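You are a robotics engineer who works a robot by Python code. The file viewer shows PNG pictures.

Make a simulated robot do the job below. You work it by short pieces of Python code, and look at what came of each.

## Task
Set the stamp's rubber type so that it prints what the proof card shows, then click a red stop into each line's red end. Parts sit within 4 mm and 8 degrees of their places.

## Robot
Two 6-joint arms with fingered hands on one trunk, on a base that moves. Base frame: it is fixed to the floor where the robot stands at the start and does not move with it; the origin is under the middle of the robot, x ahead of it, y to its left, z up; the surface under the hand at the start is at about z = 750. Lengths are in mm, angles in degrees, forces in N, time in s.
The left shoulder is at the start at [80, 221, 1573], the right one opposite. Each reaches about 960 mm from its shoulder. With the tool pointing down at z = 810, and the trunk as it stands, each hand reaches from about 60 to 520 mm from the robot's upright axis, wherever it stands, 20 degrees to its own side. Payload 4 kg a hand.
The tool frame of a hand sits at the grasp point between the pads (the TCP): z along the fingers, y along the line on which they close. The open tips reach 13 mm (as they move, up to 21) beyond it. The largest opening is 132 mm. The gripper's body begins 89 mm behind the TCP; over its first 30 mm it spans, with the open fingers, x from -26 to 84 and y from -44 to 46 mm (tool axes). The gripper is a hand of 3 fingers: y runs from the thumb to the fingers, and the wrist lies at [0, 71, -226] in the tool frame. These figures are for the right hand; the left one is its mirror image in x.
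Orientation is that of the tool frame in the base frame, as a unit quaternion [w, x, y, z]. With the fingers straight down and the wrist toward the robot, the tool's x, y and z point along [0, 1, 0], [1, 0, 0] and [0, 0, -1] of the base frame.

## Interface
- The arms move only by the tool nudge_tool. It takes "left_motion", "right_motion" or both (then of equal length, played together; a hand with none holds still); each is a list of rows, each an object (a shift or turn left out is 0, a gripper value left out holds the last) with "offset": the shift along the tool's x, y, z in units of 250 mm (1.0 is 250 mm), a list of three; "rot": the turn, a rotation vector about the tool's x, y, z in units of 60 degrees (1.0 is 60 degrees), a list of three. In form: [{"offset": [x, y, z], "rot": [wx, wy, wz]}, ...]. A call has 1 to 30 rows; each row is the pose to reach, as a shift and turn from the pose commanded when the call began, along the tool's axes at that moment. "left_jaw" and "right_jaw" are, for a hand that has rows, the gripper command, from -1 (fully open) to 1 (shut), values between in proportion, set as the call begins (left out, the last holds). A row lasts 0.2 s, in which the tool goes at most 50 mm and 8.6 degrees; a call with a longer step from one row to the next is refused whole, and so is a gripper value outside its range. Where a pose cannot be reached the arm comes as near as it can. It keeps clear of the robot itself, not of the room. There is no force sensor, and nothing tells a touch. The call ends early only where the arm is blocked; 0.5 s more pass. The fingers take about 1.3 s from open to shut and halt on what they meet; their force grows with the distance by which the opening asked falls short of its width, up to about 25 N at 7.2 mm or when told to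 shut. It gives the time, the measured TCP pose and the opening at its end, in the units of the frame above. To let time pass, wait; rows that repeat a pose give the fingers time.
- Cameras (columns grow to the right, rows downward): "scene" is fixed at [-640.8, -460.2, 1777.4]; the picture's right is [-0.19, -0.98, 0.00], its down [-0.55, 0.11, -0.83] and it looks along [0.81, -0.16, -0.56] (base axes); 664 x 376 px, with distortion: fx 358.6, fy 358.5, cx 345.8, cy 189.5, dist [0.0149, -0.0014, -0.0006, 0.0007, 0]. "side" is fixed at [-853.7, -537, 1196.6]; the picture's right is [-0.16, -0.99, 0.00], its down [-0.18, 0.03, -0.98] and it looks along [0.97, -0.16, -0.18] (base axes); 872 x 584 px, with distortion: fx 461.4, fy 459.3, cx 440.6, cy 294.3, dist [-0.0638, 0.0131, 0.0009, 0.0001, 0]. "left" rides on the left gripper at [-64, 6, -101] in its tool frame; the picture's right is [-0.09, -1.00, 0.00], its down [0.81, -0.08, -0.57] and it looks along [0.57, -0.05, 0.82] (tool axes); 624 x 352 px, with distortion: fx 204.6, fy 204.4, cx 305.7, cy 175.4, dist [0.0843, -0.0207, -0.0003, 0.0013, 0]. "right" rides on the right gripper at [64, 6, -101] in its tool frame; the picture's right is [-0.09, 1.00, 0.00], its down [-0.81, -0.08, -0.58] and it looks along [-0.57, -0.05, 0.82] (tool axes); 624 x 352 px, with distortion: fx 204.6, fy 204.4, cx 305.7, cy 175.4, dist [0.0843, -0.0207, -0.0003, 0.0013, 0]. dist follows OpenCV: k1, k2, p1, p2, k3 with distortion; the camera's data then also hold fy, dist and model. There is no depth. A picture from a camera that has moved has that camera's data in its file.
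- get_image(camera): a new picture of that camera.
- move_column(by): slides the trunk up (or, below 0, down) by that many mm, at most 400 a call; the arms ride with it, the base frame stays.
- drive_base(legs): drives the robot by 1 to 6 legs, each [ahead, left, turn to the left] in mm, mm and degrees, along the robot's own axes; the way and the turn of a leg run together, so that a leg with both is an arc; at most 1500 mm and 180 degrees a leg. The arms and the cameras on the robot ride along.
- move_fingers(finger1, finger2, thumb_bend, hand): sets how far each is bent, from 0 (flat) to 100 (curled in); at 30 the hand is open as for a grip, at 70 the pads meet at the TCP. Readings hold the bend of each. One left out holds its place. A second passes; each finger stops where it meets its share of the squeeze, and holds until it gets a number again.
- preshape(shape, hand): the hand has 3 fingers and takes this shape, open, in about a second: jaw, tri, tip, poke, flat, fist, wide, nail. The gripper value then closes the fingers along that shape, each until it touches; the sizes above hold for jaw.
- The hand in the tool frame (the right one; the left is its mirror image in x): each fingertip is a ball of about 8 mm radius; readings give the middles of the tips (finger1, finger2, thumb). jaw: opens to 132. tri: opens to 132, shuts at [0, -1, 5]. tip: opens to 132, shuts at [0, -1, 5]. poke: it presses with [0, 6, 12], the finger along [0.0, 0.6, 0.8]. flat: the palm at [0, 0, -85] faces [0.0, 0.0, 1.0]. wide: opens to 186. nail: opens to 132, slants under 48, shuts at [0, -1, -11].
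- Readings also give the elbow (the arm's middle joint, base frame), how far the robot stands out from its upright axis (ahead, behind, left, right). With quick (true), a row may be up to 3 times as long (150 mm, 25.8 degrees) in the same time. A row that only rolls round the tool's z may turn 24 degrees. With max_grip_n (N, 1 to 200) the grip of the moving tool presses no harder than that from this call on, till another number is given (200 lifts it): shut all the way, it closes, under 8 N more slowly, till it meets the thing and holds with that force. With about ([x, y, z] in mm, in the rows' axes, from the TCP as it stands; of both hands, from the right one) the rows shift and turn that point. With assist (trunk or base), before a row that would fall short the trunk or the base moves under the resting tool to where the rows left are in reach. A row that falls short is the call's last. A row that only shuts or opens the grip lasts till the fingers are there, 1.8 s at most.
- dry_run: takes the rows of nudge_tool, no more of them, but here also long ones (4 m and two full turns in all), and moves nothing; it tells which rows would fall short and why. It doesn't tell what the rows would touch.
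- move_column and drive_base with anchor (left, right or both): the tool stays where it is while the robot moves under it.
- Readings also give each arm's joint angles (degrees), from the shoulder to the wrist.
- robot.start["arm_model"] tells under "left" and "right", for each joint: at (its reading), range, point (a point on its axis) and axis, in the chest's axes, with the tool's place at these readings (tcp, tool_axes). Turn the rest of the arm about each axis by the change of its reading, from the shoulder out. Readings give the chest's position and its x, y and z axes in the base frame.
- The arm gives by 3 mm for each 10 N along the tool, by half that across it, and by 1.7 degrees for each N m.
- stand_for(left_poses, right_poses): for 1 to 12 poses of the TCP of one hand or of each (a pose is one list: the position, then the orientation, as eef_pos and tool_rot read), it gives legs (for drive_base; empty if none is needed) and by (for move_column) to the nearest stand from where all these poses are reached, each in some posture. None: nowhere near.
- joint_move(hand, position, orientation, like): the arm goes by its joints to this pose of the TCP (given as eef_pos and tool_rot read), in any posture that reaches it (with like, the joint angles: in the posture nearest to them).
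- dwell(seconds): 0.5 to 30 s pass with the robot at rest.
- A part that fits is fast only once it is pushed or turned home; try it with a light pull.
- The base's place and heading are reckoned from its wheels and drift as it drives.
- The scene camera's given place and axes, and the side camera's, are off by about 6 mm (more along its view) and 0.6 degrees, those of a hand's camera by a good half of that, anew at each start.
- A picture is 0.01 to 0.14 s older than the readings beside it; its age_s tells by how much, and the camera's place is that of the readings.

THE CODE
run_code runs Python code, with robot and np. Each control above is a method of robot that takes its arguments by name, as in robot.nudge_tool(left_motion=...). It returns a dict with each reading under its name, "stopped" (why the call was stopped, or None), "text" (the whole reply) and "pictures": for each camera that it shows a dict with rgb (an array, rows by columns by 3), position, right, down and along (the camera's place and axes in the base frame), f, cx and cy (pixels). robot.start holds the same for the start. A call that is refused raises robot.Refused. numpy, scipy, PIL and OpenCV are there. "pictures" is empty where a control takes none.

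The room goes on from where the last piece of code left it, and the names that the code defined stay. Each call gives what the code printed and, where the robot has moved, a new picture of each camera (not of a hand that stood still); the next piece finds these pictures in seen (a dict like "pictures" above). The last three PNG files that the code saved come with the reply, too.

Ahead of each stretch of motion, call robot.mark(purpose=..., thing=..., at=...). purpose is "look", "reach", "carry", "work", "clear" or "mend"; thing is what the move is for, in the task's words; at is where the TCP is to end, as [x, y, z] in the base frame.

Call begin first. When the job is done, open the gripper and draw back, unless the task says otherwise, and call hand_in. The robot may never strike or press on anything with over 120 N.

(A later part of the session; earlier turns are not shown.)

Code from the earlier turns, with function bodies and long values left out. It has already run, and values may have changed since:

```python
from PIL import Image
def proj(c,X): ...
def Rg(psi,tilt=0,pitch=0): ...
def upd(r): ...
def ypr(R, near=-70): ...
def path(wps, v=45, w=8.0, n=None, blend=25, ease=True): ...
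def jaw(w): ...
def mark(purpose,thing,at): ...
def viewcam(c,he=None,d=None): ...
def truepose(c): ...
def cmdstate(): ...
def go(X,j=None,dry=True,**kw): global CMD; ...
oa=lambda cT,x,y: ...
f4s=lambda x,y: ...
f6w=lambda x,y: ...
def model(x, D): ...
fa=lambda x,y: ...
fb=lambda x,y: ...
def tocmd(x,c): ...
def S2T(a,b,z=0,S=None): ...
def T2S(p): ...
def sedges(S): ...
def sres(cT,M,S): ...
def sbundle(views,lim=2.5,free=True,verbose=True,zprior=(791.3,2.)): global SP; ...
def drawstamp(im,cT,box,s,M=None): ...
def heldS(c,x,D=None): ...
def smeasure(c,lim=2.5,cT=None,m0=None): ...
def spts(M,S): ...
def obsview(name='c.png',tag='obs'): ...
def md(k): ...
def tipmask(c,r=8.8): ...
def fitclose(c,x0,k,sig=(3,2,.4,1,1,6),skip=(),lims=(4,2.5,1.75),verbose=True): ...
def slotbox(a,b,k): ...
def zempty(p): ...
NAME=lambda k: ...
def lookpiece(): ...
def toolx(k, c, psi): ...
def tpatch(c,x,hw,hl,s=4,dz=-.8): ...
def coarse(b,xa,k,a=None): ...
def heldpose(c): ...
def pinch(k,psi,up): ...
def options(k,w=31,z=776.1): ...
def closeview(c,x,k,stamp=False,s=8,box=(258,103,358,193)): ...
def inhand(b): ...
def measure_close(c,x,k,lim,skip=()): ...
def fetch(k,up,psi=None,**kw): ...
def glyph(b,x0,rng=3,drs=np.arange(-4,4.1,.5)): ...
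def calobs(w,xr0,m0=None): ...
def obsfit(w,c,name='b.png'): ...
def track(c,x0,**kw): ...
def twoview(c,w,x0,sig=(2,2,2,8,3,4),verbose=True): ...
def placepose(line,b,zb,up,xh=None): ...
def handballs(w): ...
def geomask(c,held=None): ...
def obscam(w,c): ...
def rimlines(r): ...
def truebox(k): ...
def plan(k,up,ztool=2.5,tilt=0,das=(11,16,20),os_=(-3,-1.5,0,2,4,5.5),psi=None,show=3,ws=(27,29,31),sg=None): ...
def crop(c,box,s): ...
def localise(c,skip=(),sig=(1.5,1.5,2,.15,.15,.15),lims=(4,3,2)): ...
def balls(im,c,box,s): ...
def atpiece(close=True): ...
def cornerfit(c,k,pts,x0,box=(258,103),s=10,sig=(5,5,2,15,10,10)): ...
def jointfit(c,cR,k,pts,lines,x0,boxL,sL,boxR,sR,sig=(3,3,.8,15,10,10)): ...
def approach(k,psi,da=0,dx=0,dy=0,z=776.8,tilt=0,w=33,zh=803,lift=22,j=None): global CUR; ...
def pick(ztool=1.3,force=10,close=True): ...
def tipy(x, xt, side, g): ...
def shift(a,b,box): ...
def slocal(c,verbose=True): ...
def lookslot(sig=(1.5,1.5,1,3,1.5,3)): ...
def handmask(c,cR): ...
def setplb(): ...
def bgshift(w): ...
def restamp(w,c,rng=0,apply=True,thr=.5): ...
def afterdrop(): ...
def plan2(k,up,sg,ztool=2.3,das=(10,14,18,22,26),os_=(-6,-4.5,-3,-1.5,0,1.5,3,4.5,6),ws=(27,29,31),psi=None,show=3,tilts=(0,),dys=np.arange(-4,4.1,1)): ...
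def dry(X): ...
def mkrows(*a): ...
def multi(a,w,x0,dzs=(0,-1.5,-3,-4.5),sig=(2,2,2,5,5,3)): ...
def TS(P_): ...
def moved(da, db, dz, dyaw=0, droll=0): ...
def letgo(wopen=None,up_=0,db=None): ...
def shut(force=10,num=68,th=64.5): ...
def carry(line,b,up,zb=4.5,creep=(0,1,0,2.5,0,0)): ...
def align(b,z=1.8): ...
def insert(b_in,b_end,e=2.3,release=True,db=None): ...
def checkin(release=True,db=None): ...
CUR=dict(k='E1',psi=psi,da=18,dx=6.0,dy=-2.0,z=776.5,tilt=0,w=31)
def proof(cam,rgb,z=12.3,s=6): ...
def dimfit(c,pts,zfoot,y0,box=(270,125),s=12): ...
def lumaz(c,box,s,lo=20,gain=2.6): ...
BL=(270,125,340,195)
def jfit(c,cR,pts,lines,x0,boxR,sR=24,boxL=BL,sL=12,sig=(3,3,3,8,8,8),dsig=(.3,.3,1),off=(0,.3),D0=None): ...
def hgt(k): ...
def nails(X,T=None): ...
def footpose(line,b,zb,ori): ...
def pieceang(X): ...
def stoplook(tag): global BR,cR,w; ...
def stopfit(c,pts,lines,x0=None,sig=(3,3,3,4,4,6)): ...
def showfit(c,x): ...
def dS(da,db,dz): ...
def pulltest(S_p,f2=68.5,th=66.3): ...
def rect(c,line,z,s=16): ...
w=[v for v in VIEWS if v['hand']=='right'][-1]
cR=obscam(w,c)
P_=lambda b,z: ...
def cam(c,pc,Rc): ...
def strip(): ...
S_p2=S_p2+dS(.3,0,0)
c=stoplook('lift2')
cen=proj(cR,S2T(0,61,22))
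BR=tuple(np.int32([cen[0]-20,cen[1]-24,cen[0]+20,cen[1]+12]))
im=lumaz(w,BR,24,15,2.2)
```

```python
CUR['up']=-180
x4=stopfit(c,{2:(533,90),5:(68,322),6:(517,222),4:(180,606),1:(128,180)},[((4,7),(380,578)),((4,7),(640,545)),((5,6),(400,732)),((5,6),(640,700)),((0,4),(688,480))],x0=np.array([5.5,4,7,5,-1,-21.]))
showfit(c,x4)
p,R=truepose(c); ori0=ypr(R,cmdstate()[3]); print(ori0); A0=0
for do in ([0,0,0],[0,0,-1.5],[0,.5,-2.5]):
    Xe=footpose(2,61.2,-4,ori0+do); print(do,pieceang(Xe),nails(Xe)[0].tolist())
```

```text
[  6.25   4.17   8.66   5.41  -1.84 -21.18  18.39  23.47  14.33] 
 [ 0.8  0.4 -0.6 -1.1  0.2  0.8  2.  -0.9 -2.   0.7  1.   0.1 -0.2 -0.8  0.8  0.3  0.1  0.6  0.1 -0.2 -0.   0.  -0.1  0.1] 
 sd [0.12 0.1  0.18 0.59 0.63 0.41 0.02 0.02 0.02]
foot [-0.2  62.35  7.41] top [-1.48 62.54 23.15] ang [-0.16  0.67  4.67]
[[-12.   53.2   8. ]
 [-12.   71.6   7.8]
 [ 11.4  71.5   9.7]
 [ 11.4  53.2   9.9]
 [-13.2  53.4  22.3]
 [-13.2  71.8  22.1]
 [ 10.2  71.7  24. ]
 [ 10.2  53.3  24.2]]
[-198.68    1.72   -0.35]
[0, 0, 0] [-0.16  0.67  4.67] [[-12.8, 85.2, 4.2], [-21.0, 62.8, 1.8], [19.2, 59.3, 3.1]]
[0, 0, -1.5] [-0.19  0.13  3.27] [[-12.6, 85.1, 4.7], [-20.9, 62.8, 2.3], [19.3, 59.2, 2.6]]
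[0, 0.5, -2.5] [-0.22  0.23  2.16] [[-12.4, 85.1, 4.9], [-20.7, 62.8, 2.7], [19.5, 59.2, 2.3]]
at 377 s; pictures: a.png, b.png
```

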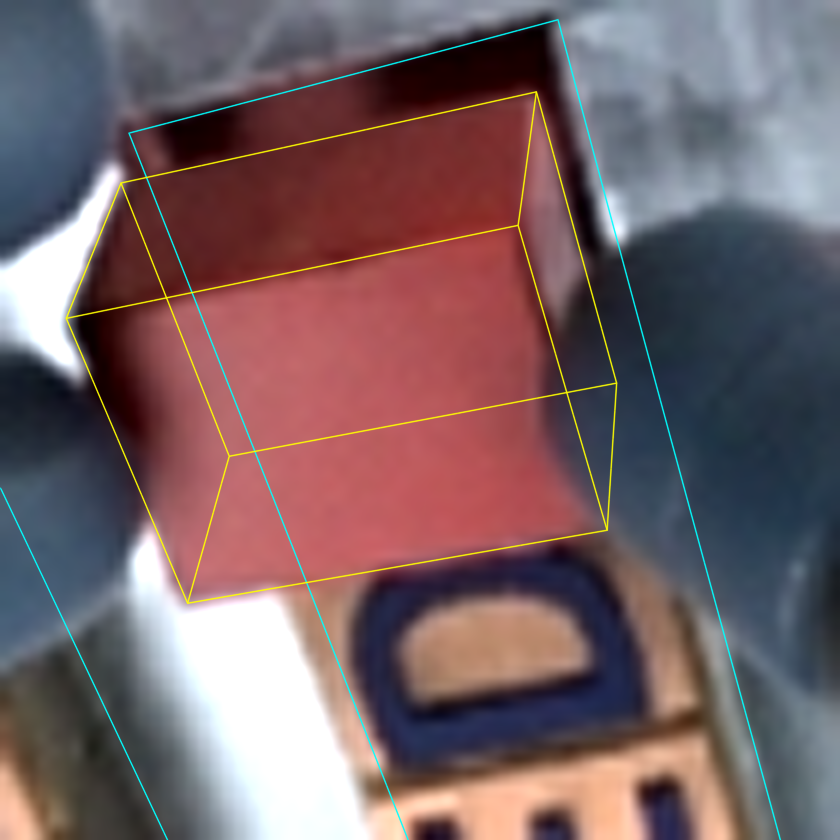

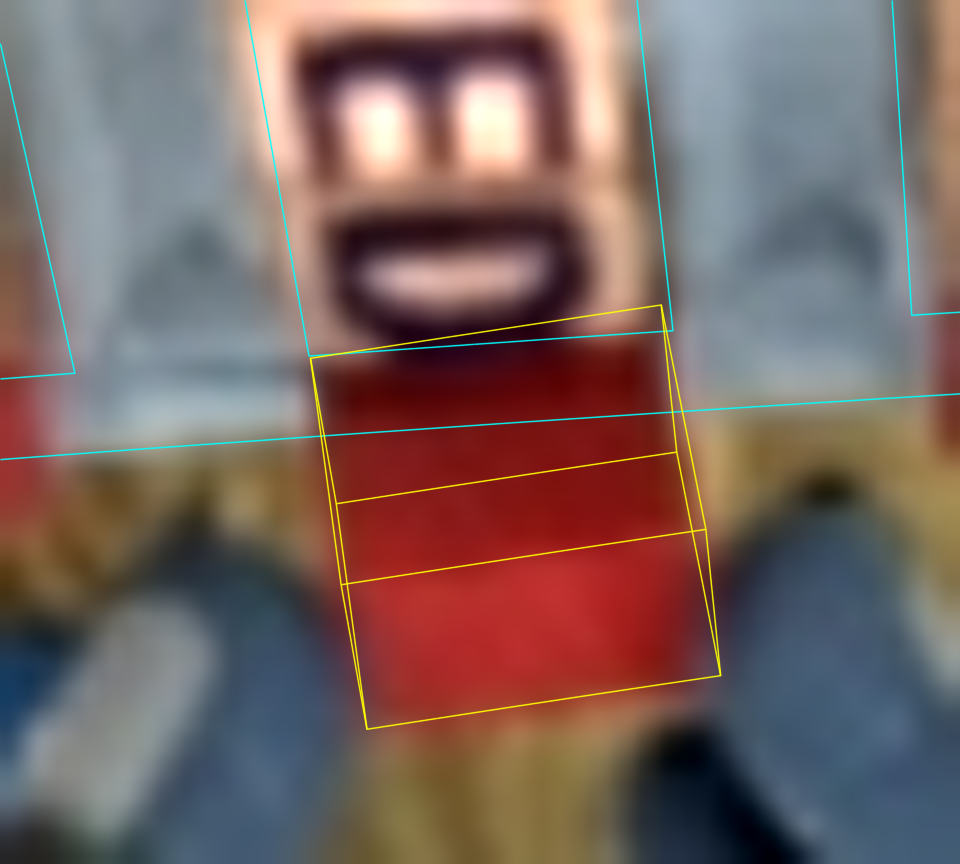

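```python
A0=-0.15; ori=ori0+[0,.3,-3.6]
mark('mend','red stop back into the red end of line 2',footpose(2,61.2,-3.2,ori))
Xe=footpose(2,61.2,-3.2,ori); print(pieceang(Xe),nails(Xe)[0])
P_=lambda b,z,o=ori:tocmd(footpose(2,b,z,o),c)
Xs=np.array([P_(61.6,5.6,(ori*2+ori0)/3),P_(61.2,3),P_(61.2,.6),P_(61.2,-1.8),P_(61.2,-3.2)]); print(Xs-cmdstate())
go(Xs); a=stoplook('in'); f,an=heldpose(a); print(f,an+[180,0,0])
```

```text
[-0.26 -0.35  1.21] [[-12.4  85.    6.2]
 [-20.8  62.8   3.9]
 [ 19.4  59.1   2.7]]
[[  1.07  -1.    -1.97  -0.     0.2   -2.4 ]
 [  1.58  -1.53  -4.67  -0.01   0.3   -3.6 ]
 [  1.58  -1.53  -7.07  -0.01   0.3   -3.6 ]
 [  1.58  -1.53  -9.47  -0.01   0.3   -3.6 ]
 [  1.58  -1.53 -10.87  -0.01   0.3   -3.6 ]]
t 378.0 rows 5 margin 35 read-cmd [-0.2 -0.8  1.1  0.1 -0.  -0.1] open 24.4 chest 1538.6
stamp shift [ 0.05  0.02 -0.22] edges 21 rms 0.11 bg [ 0.   -0.25] 
true-cmd [ 1.9 -0.3  1.5] tips [[-11.9, 23.0, 4.8], [11.8, 22.5, 7.9], [0.5, -14.2, 4.0]] [61.0, 61.0, 67.0] nails [[-12.1, 84.8, 6.5], [-20.5, 62.5, 4.2], [19.7, 58.9, 3.0]]
[ 0.12 60.98 -2.88] [-0.29 -0.44  1.27]
at 378 s; pictures: scene, left, side, a.png, b.png
```

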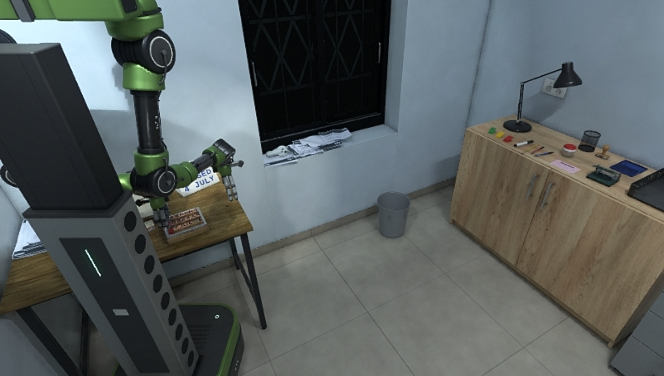

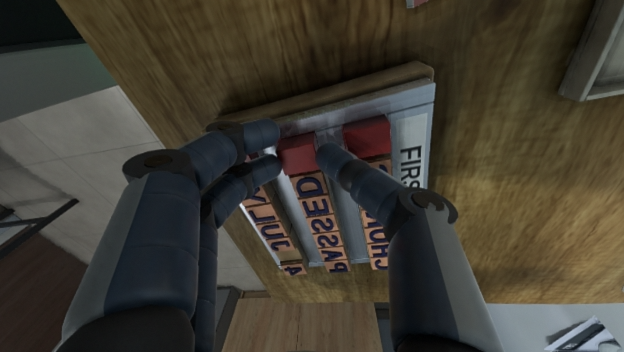

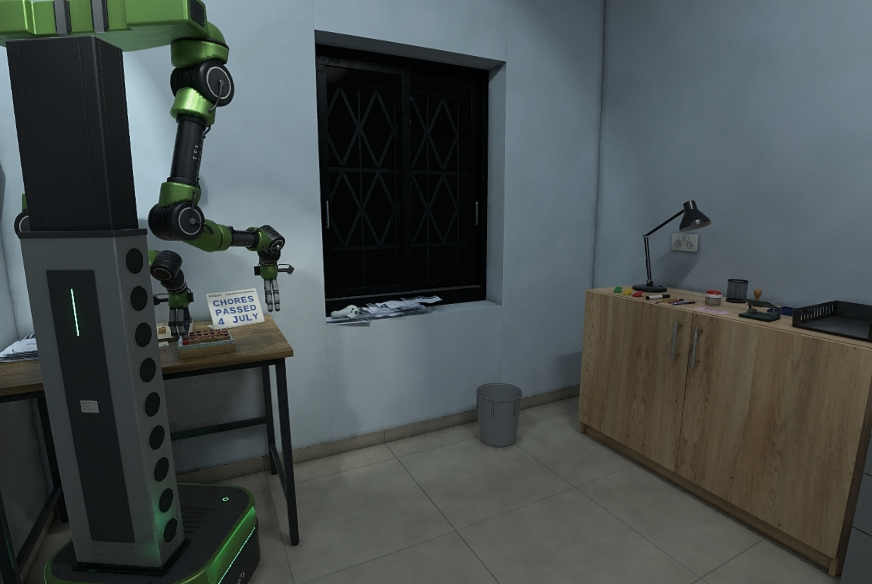

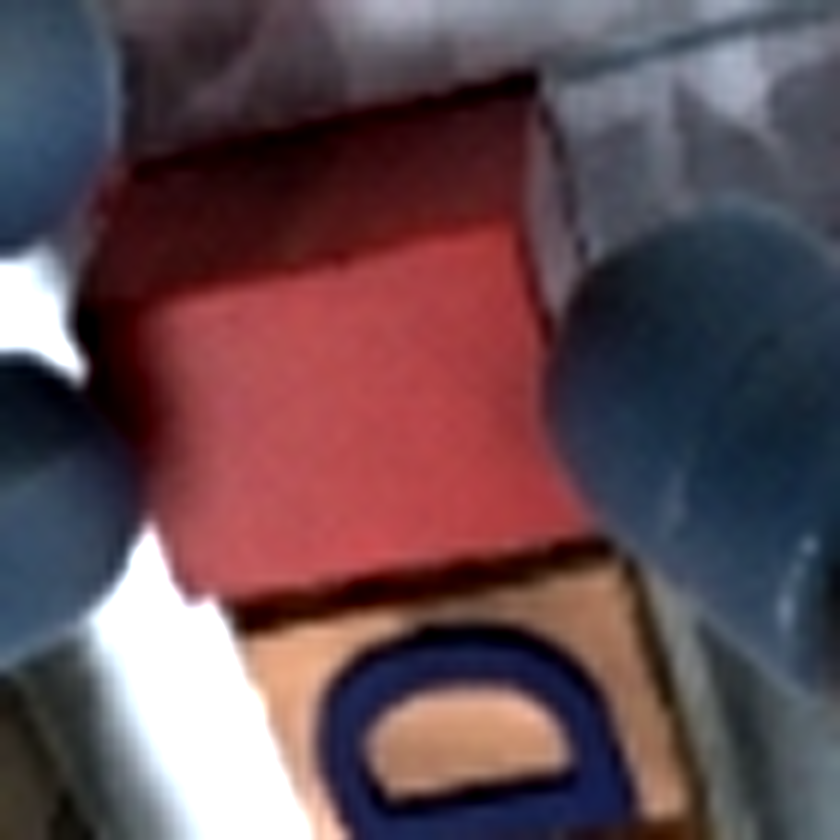

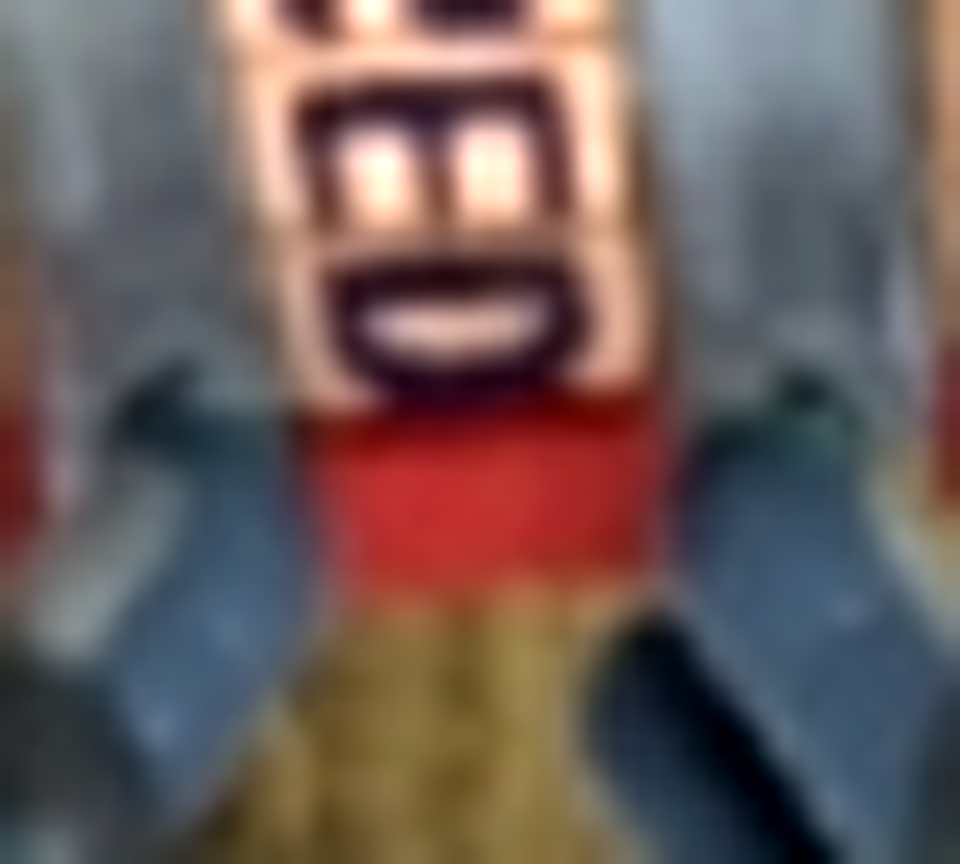

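```python
S_in=cmdstate().copy(); CUR['in']=a
upd(robot.move_fingers(hand='left',finger2=60.2,thumb_bend=65))
r=stoplook('rel'); strip()
```

```text
stamp shift [ 0.13  0.06 -0.21] edges 21 rms 0.12 bg [-0.12 -0.38] 
true-cmd [ 1.4 -0.3  1.7] tips [[-11.9, 23.0, 4.8], [11.2, 23.6, 7.5], [-0.4, -17.3, 4.8]] [61.0, 60.0, 67.0] nails [[-12.6, 84.7, 6.7], [-21.8, 63.4, 4.9], [22.3, 58.5, 2.2]]
at 380 s; pictures: scene, left, side, a.png, b.png, c.png
```

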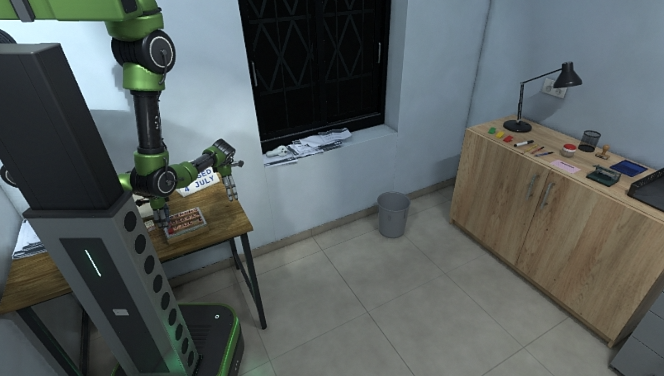

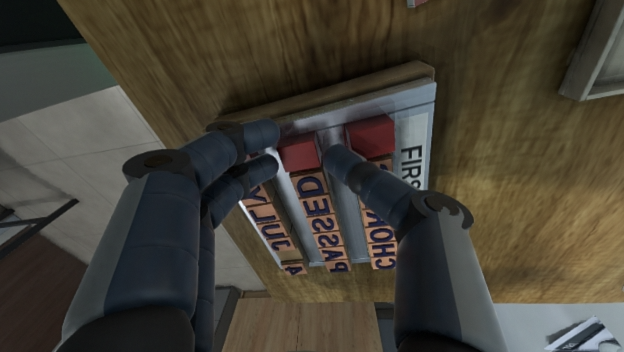

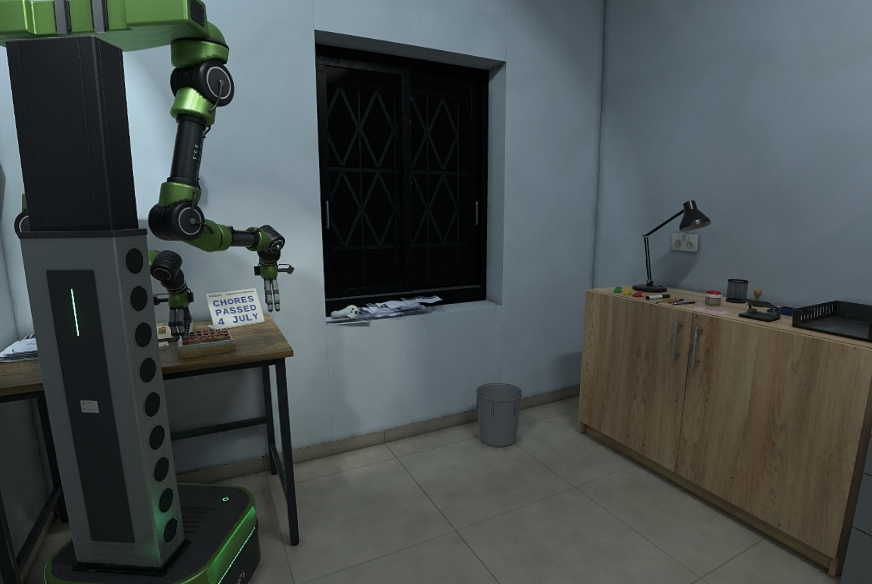

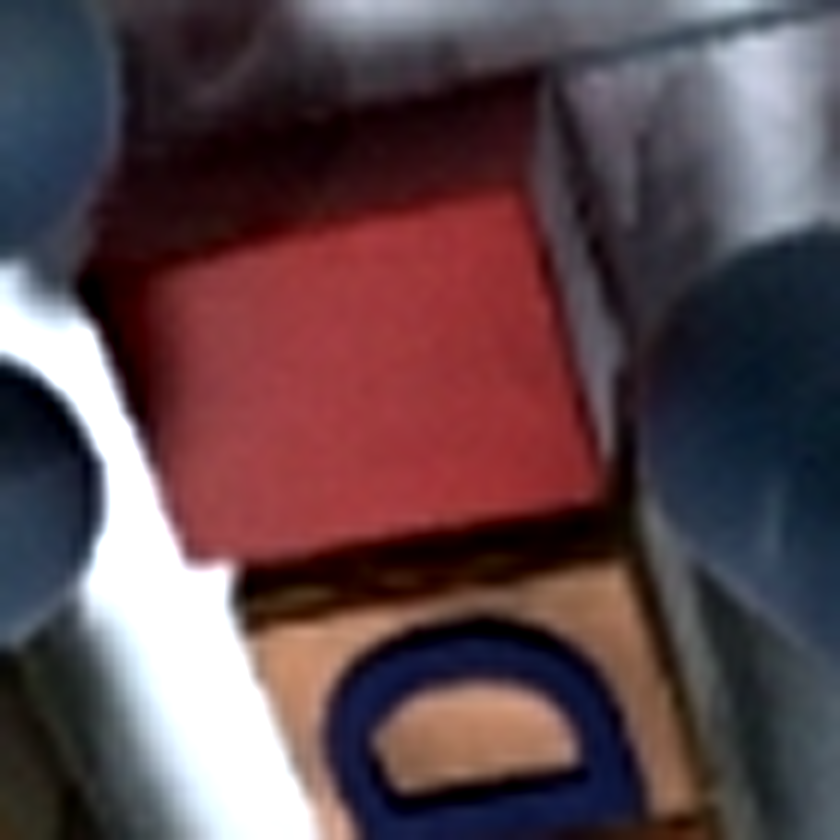

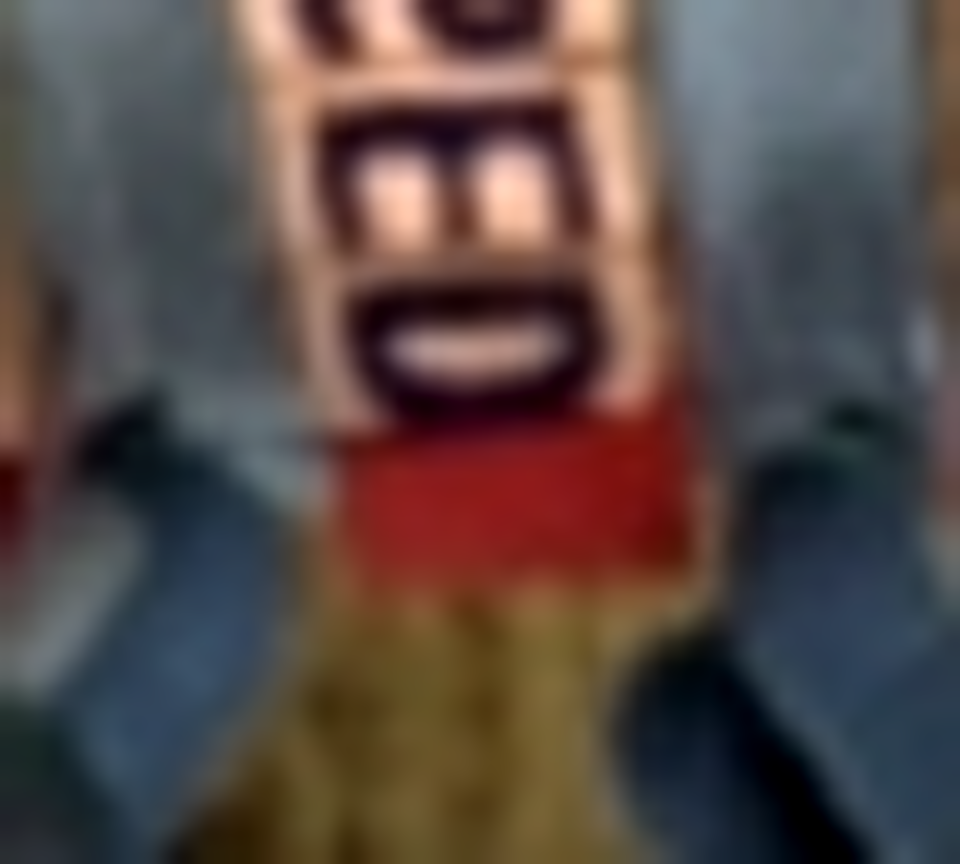

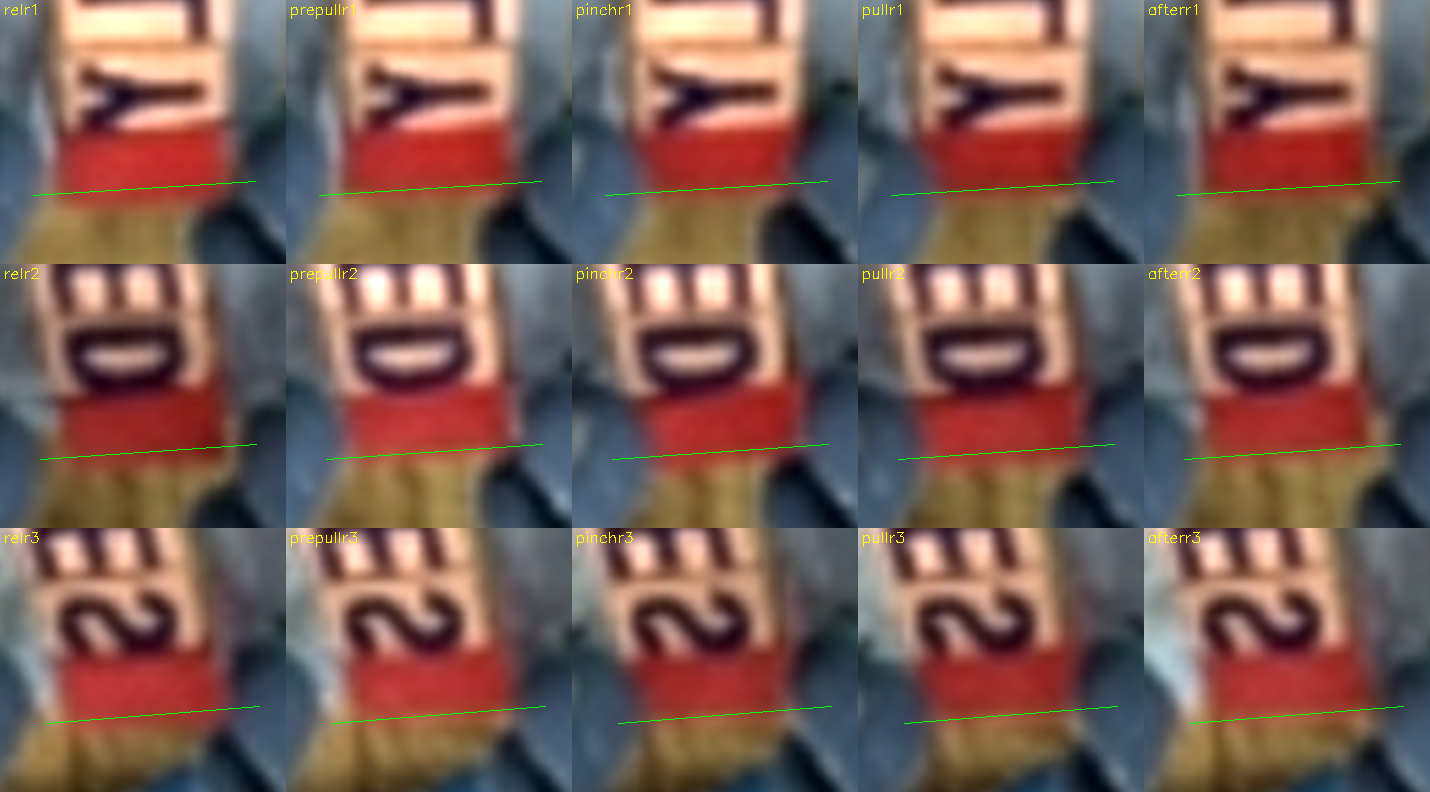

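```python
ori_p=ori0.copy(); nf=np.array([12,30.3+2.1,16.5])
Xp=np.r_[S2T(1.2,61.2,11.2)-Rg(*ori_p)@nf,ori_p]; Tj=[[-12,30.3,5.2],[12,30.3,5.5],[0,-30.8,4]]
print(*nails(Xp+[0,0,-3.5,0,0,0],Tj),sep='\n')
S_c=tocmd(Xp,r); s0=cmdstate(); print(S_c-s0)
mark('work','press the red stop home in line 2',Xp+[0,0,-2,0,0,0])
up1=s0+[0,0,9.5,0,0,0]; up1[3:]=(s0[3:]+S_c[3:])/2
go(np.array([s0+(up1-s0)*.45,up1]),dry=False)
X=path([up1,np.r_[up1[:2]+(S_c-up1)[:2]*.25,S_c[2]+5,S_c[3:],9],np.r_[S_c+dS(0,0,4.5),13],np.r_[S_c+dS(0,0,-11),4]]); print((X-S_c)[:,:3].round(1))
go(X,j=jaw(44)); pr=stoplook('press')
```

```text
[[11.4 83.   7.3]
 [ 2.7 60.6  7.7]
 [65.8 48.7  6.4]]
[[12.1 83.1 18.3]
 [ 3.3 60.7 18.7]
 [64.6 49.6 19.4]]
[30.1  -2.77  5.85 -0.02 -0.2   3.56]
t 380.9 rows 2 margin 35 read-cmd [ 0.8 -0.8  1.3  0.1 -0.   0. ] open 26.8 chest 1538.6
[[-25.7   2.4   4.3]
 [-16.    1.5   4.7]
 [ -5.3   0.5   4.2]
 [ -0.4   0.    1.8]
 [ -0.    0.   -1.8]
 [  0.    0.   -5.6]
 [  0.    0.   -9.1]
 [  0.    0.  -11. ]]
t 383.0 rows 8 margin 35 read-cmd [-0.4  0.9  7.4 -0.   0.5 -0.5] open 44.3 chest 1538.6
stamp shift [-0.05 -0.3  -0.17] edges 19 rms 0.1 bg [-0.38 -0.75] 
true-cmd [ 1.3 -0.1  7.9] tips [[-11.4, 29.9, 5.1], [11.7, 28.7, 3.7], [-0.2, -30.2, 3.7]] [56.0, 58.0, 57.0] nails [[11.4, 82.5, 6.4], [4.1, 60.7, 8.6], [65.0, 49.3, 5.1]]
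at 383 s; pictures: scene, left, side, a.png, b.png
```

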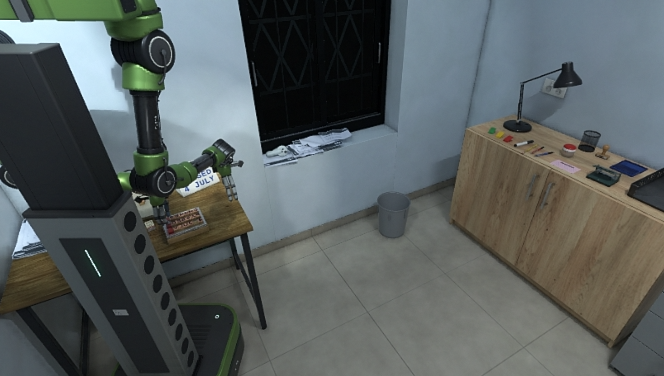

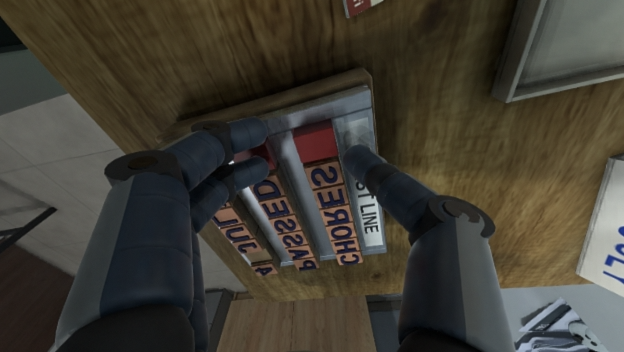

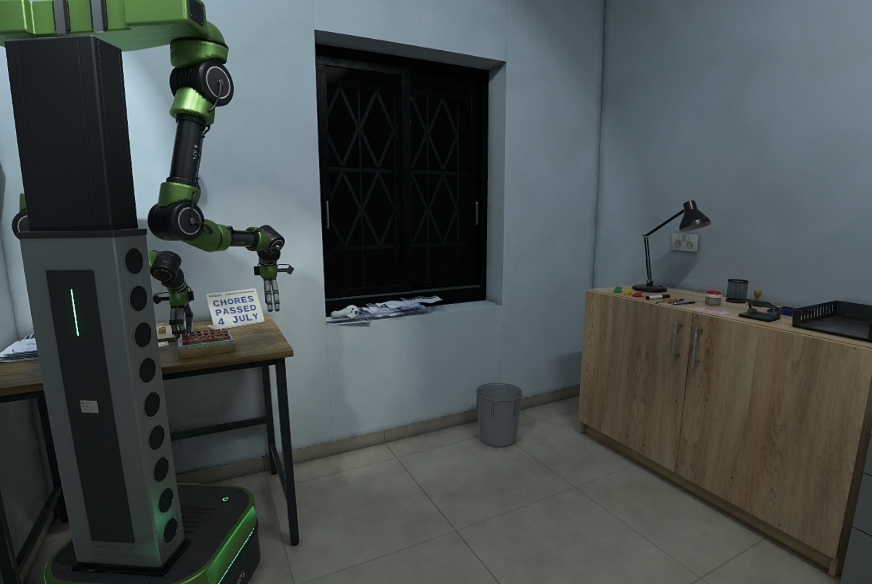

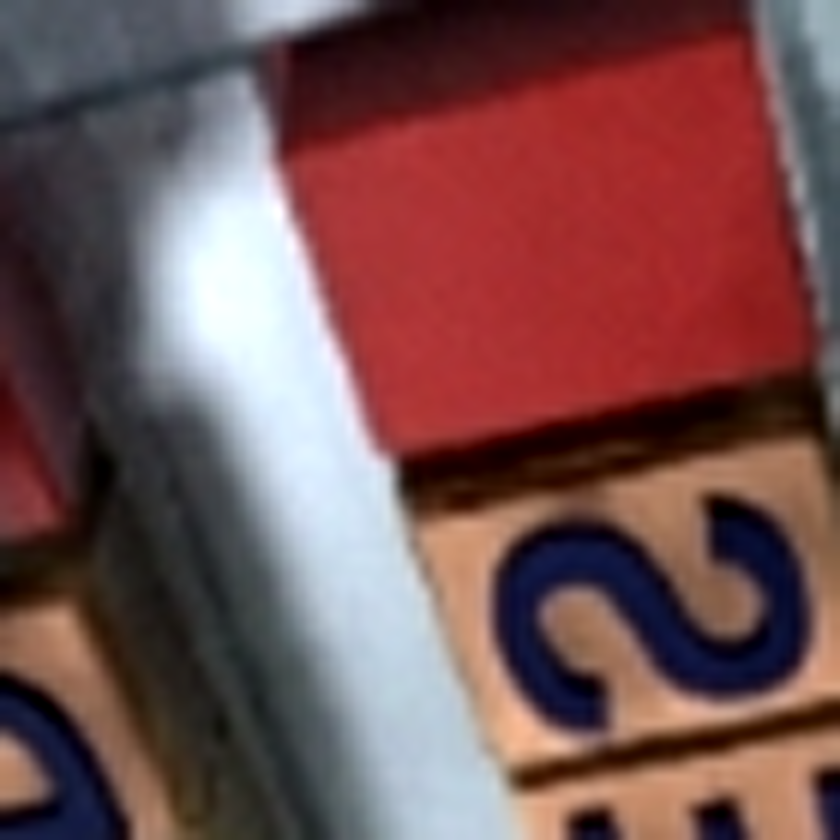

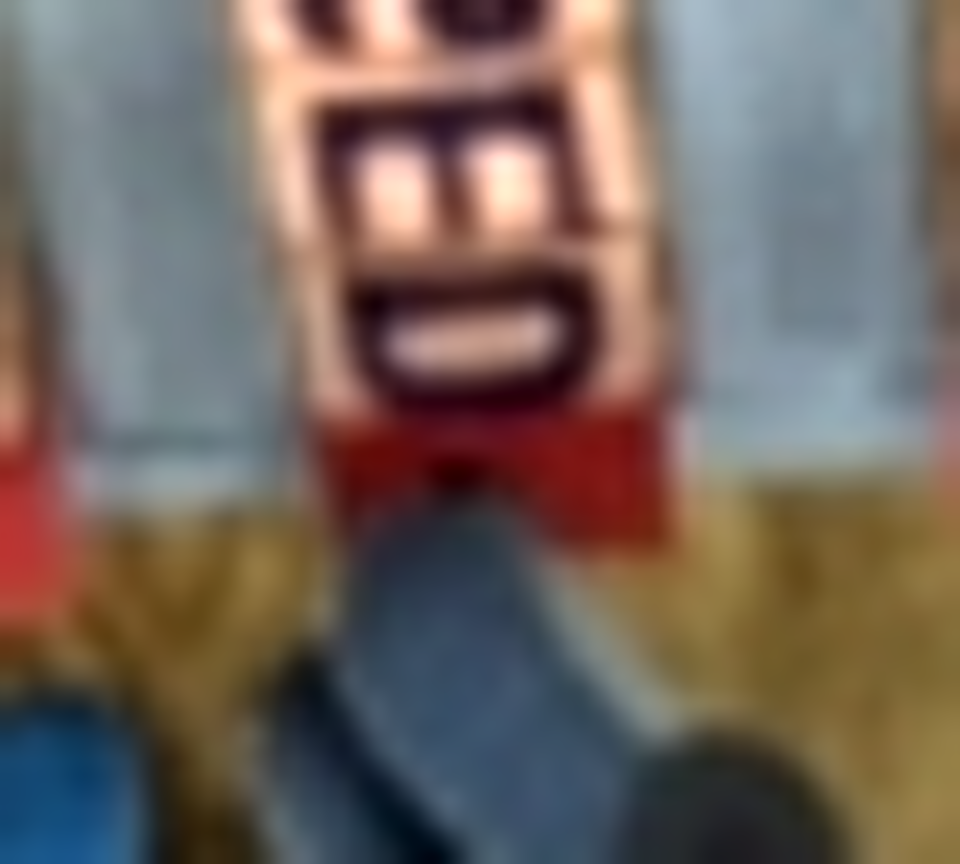

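```python
Xt=np.r_[S2T(0,61.5,0.4)-Rg(*ori_p)@[6,0,17],ori_p]; Xt[:2]+=(S2T(0,61.5,0)-(Xt[:3]+Rg(*ori_p)@[6,0,5]))[:2]
Tj=[[-12,20.5,5.2],[12,20.5,5.5],[0,-20.8,4]]; print(*nails(Xt,Tj),sep='\n')
S_p=np.r_[Xt[:3]-[1.7,0,1.7],S_c[3:]]; print(S_p-S_c)
mark('work','try the red stop of line 2 with a light pull',Xt)
up1=S_c+dS(0,0,3.5)
go(np.array([S_c+dS(0,0,-3),up1]),dry=False)
X=path([up1,np.r_[S_p+dS(0,0,up1[2]-S_p[2]),15],np.r_[S_p,6]]); print((X-S_p)[:,:3].round(1))
go(X,j=jaw(24.5)); q0=stoplook('prepull')
```

```text
[[-13.2  85.6   0.8]
 [-21.9  63.3   1.2]
 [ 22.7  58.6   0.1]]
[[-12.5  85.7  11.8]
 [-21.3  63.4  12.2]
 [ 21.6  59.5  13.1]]
[-34.28   4.31  -9.92   0.     0.     0.  ]
t 384.0 rows 2 margin 40 read-cmd [ 0.2 -0.7  0.3  0.1  0.2  0.1] open 42.2 chest 1538.2
[[27.3 -3.4 13.4]
 [14.6 -1.8 13.4]
 [ 3.5 -0.4 12.2]
 [ 0.2 -0.   7.9]
 [ 0.  -0.   2.8]
 [ 0.   0.   0. ]]
t 385.7 rows 6 margin 32 read-cmd [-0.  -0.8  1.2  0.1  0.1  0.2] open 23.4 chest 1538.4
stamp shift [-0.03 -0.23 -0.14] edges 21 rms 0.1 bg [-0.12 -0.38] 
true-cmd [ 1.5 -0.2  2. ] tips [[-11.3, 19.8, 4.5], [11.6, 20.6, 4.7], [-0.3, -21.5, 4.1]] [63.0, 63.0, 63.0] nails [[-12.9, 84.5, 1.7], [-22.0, 63.5, 2.2], [23.4, 58.4, 0.4]]
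at 386 s; pictures: scene, left, side, a.png, b.png
```

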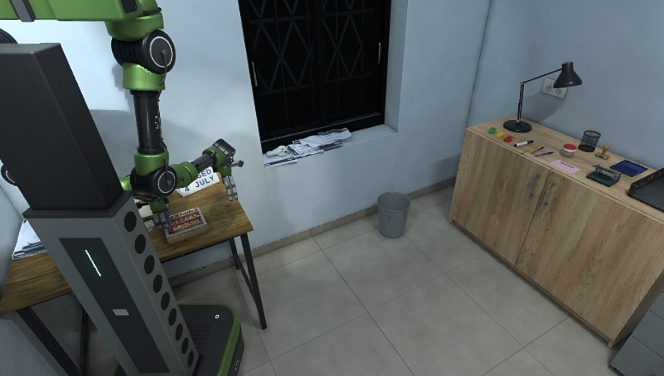

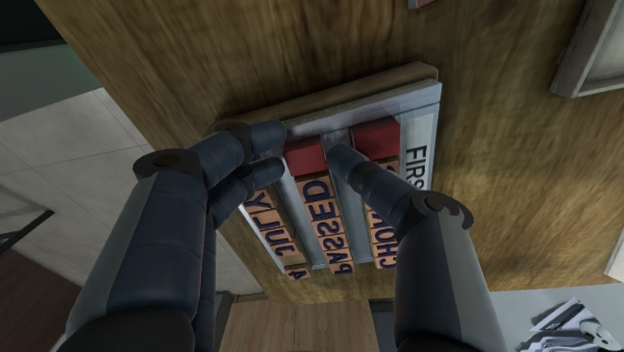

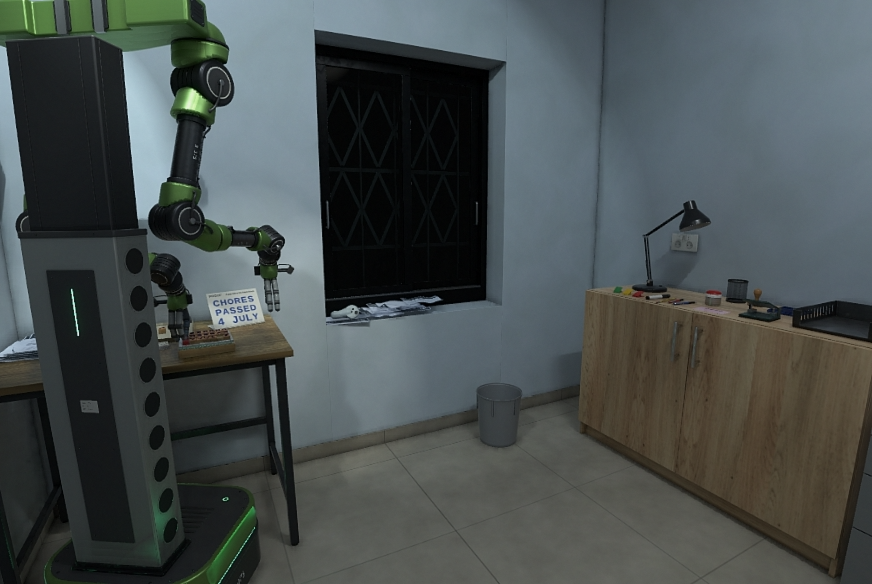

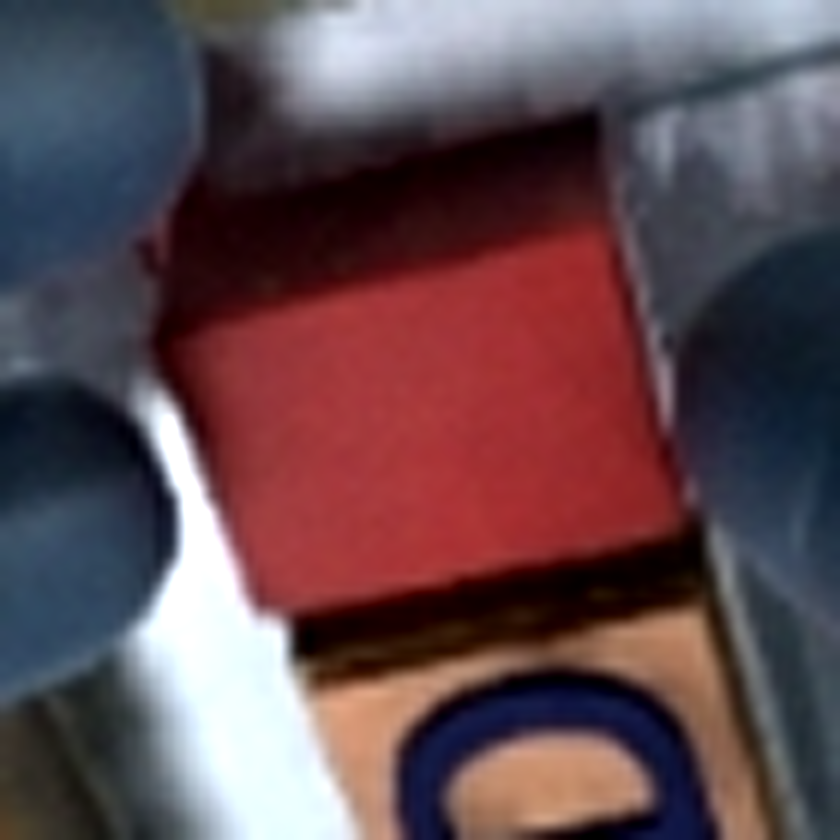

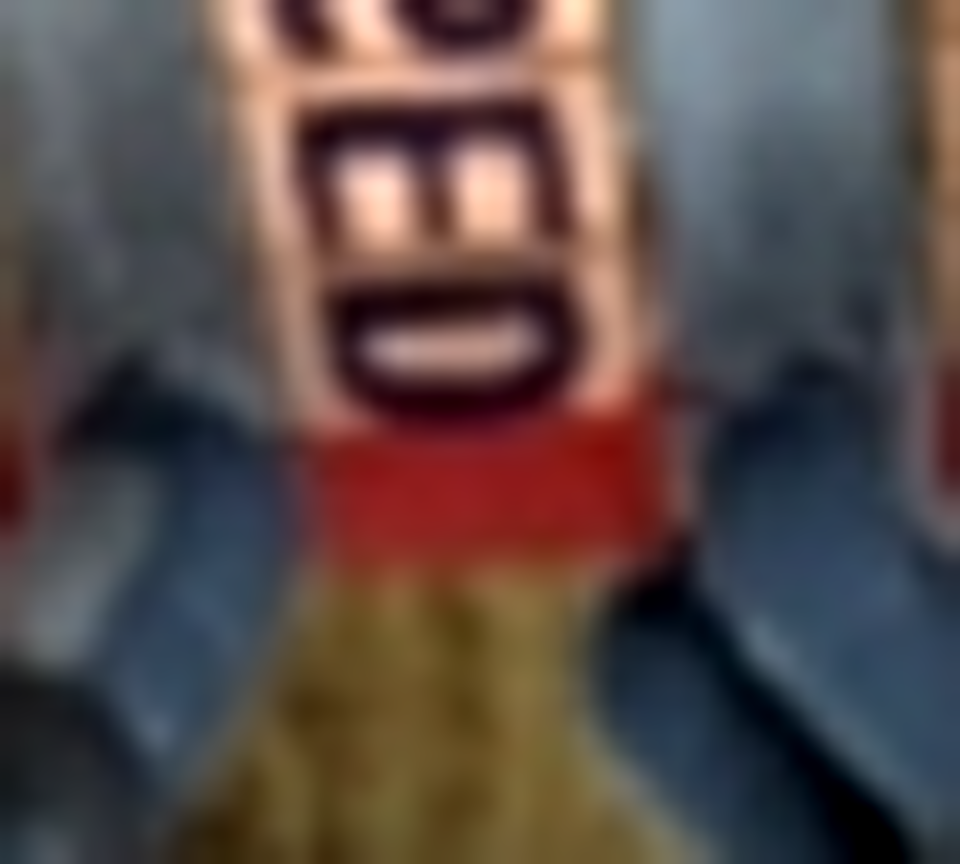

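```python
pulltest(S_p,f2=69,th=64.9); strip()
```

```text
stamp shift [-0.04 -0.29 -0.12] edges 21 rms 0.08 bg [-0.25 -0.38] 
true-cmd [1.2 0.  1.8] tips [[-11.3, 19.8, 4.5], [12.4, 17.1, 7.9], [-0.5, -19.7, 4.1]] [63.0, 64.0, 63.0] nails [[-13.2, 84.8, 1.6], [-19.4, 61.7, -1.1], [21.5, 59.5, 0.2]]
t 388.1 rows 2 margin 32 read-cmd [-0.5  0.   1.5  0.1  0.2  0.1] open 24.4 chest 1538.3
stamp shift [ 0.02 -0.28 -0.17] edges 21 rms 0.09 bg [-0.12 -0.25] 
true-cmd [1.1 0.7 2.1] tips [[-11.3, 19.8, 4.5], [11.4, 17.4, 8.0], [-0.3, -17.0, 2.0]] [63.0, 63.0, 63.0] nails [[-13.3, 85.4, 4.7], [-19.4, 63.3, 1.9], [18.8, 61.0, 5.4]]
at 388 s; pictures: scene, side, a.png, b.png, c.png
```

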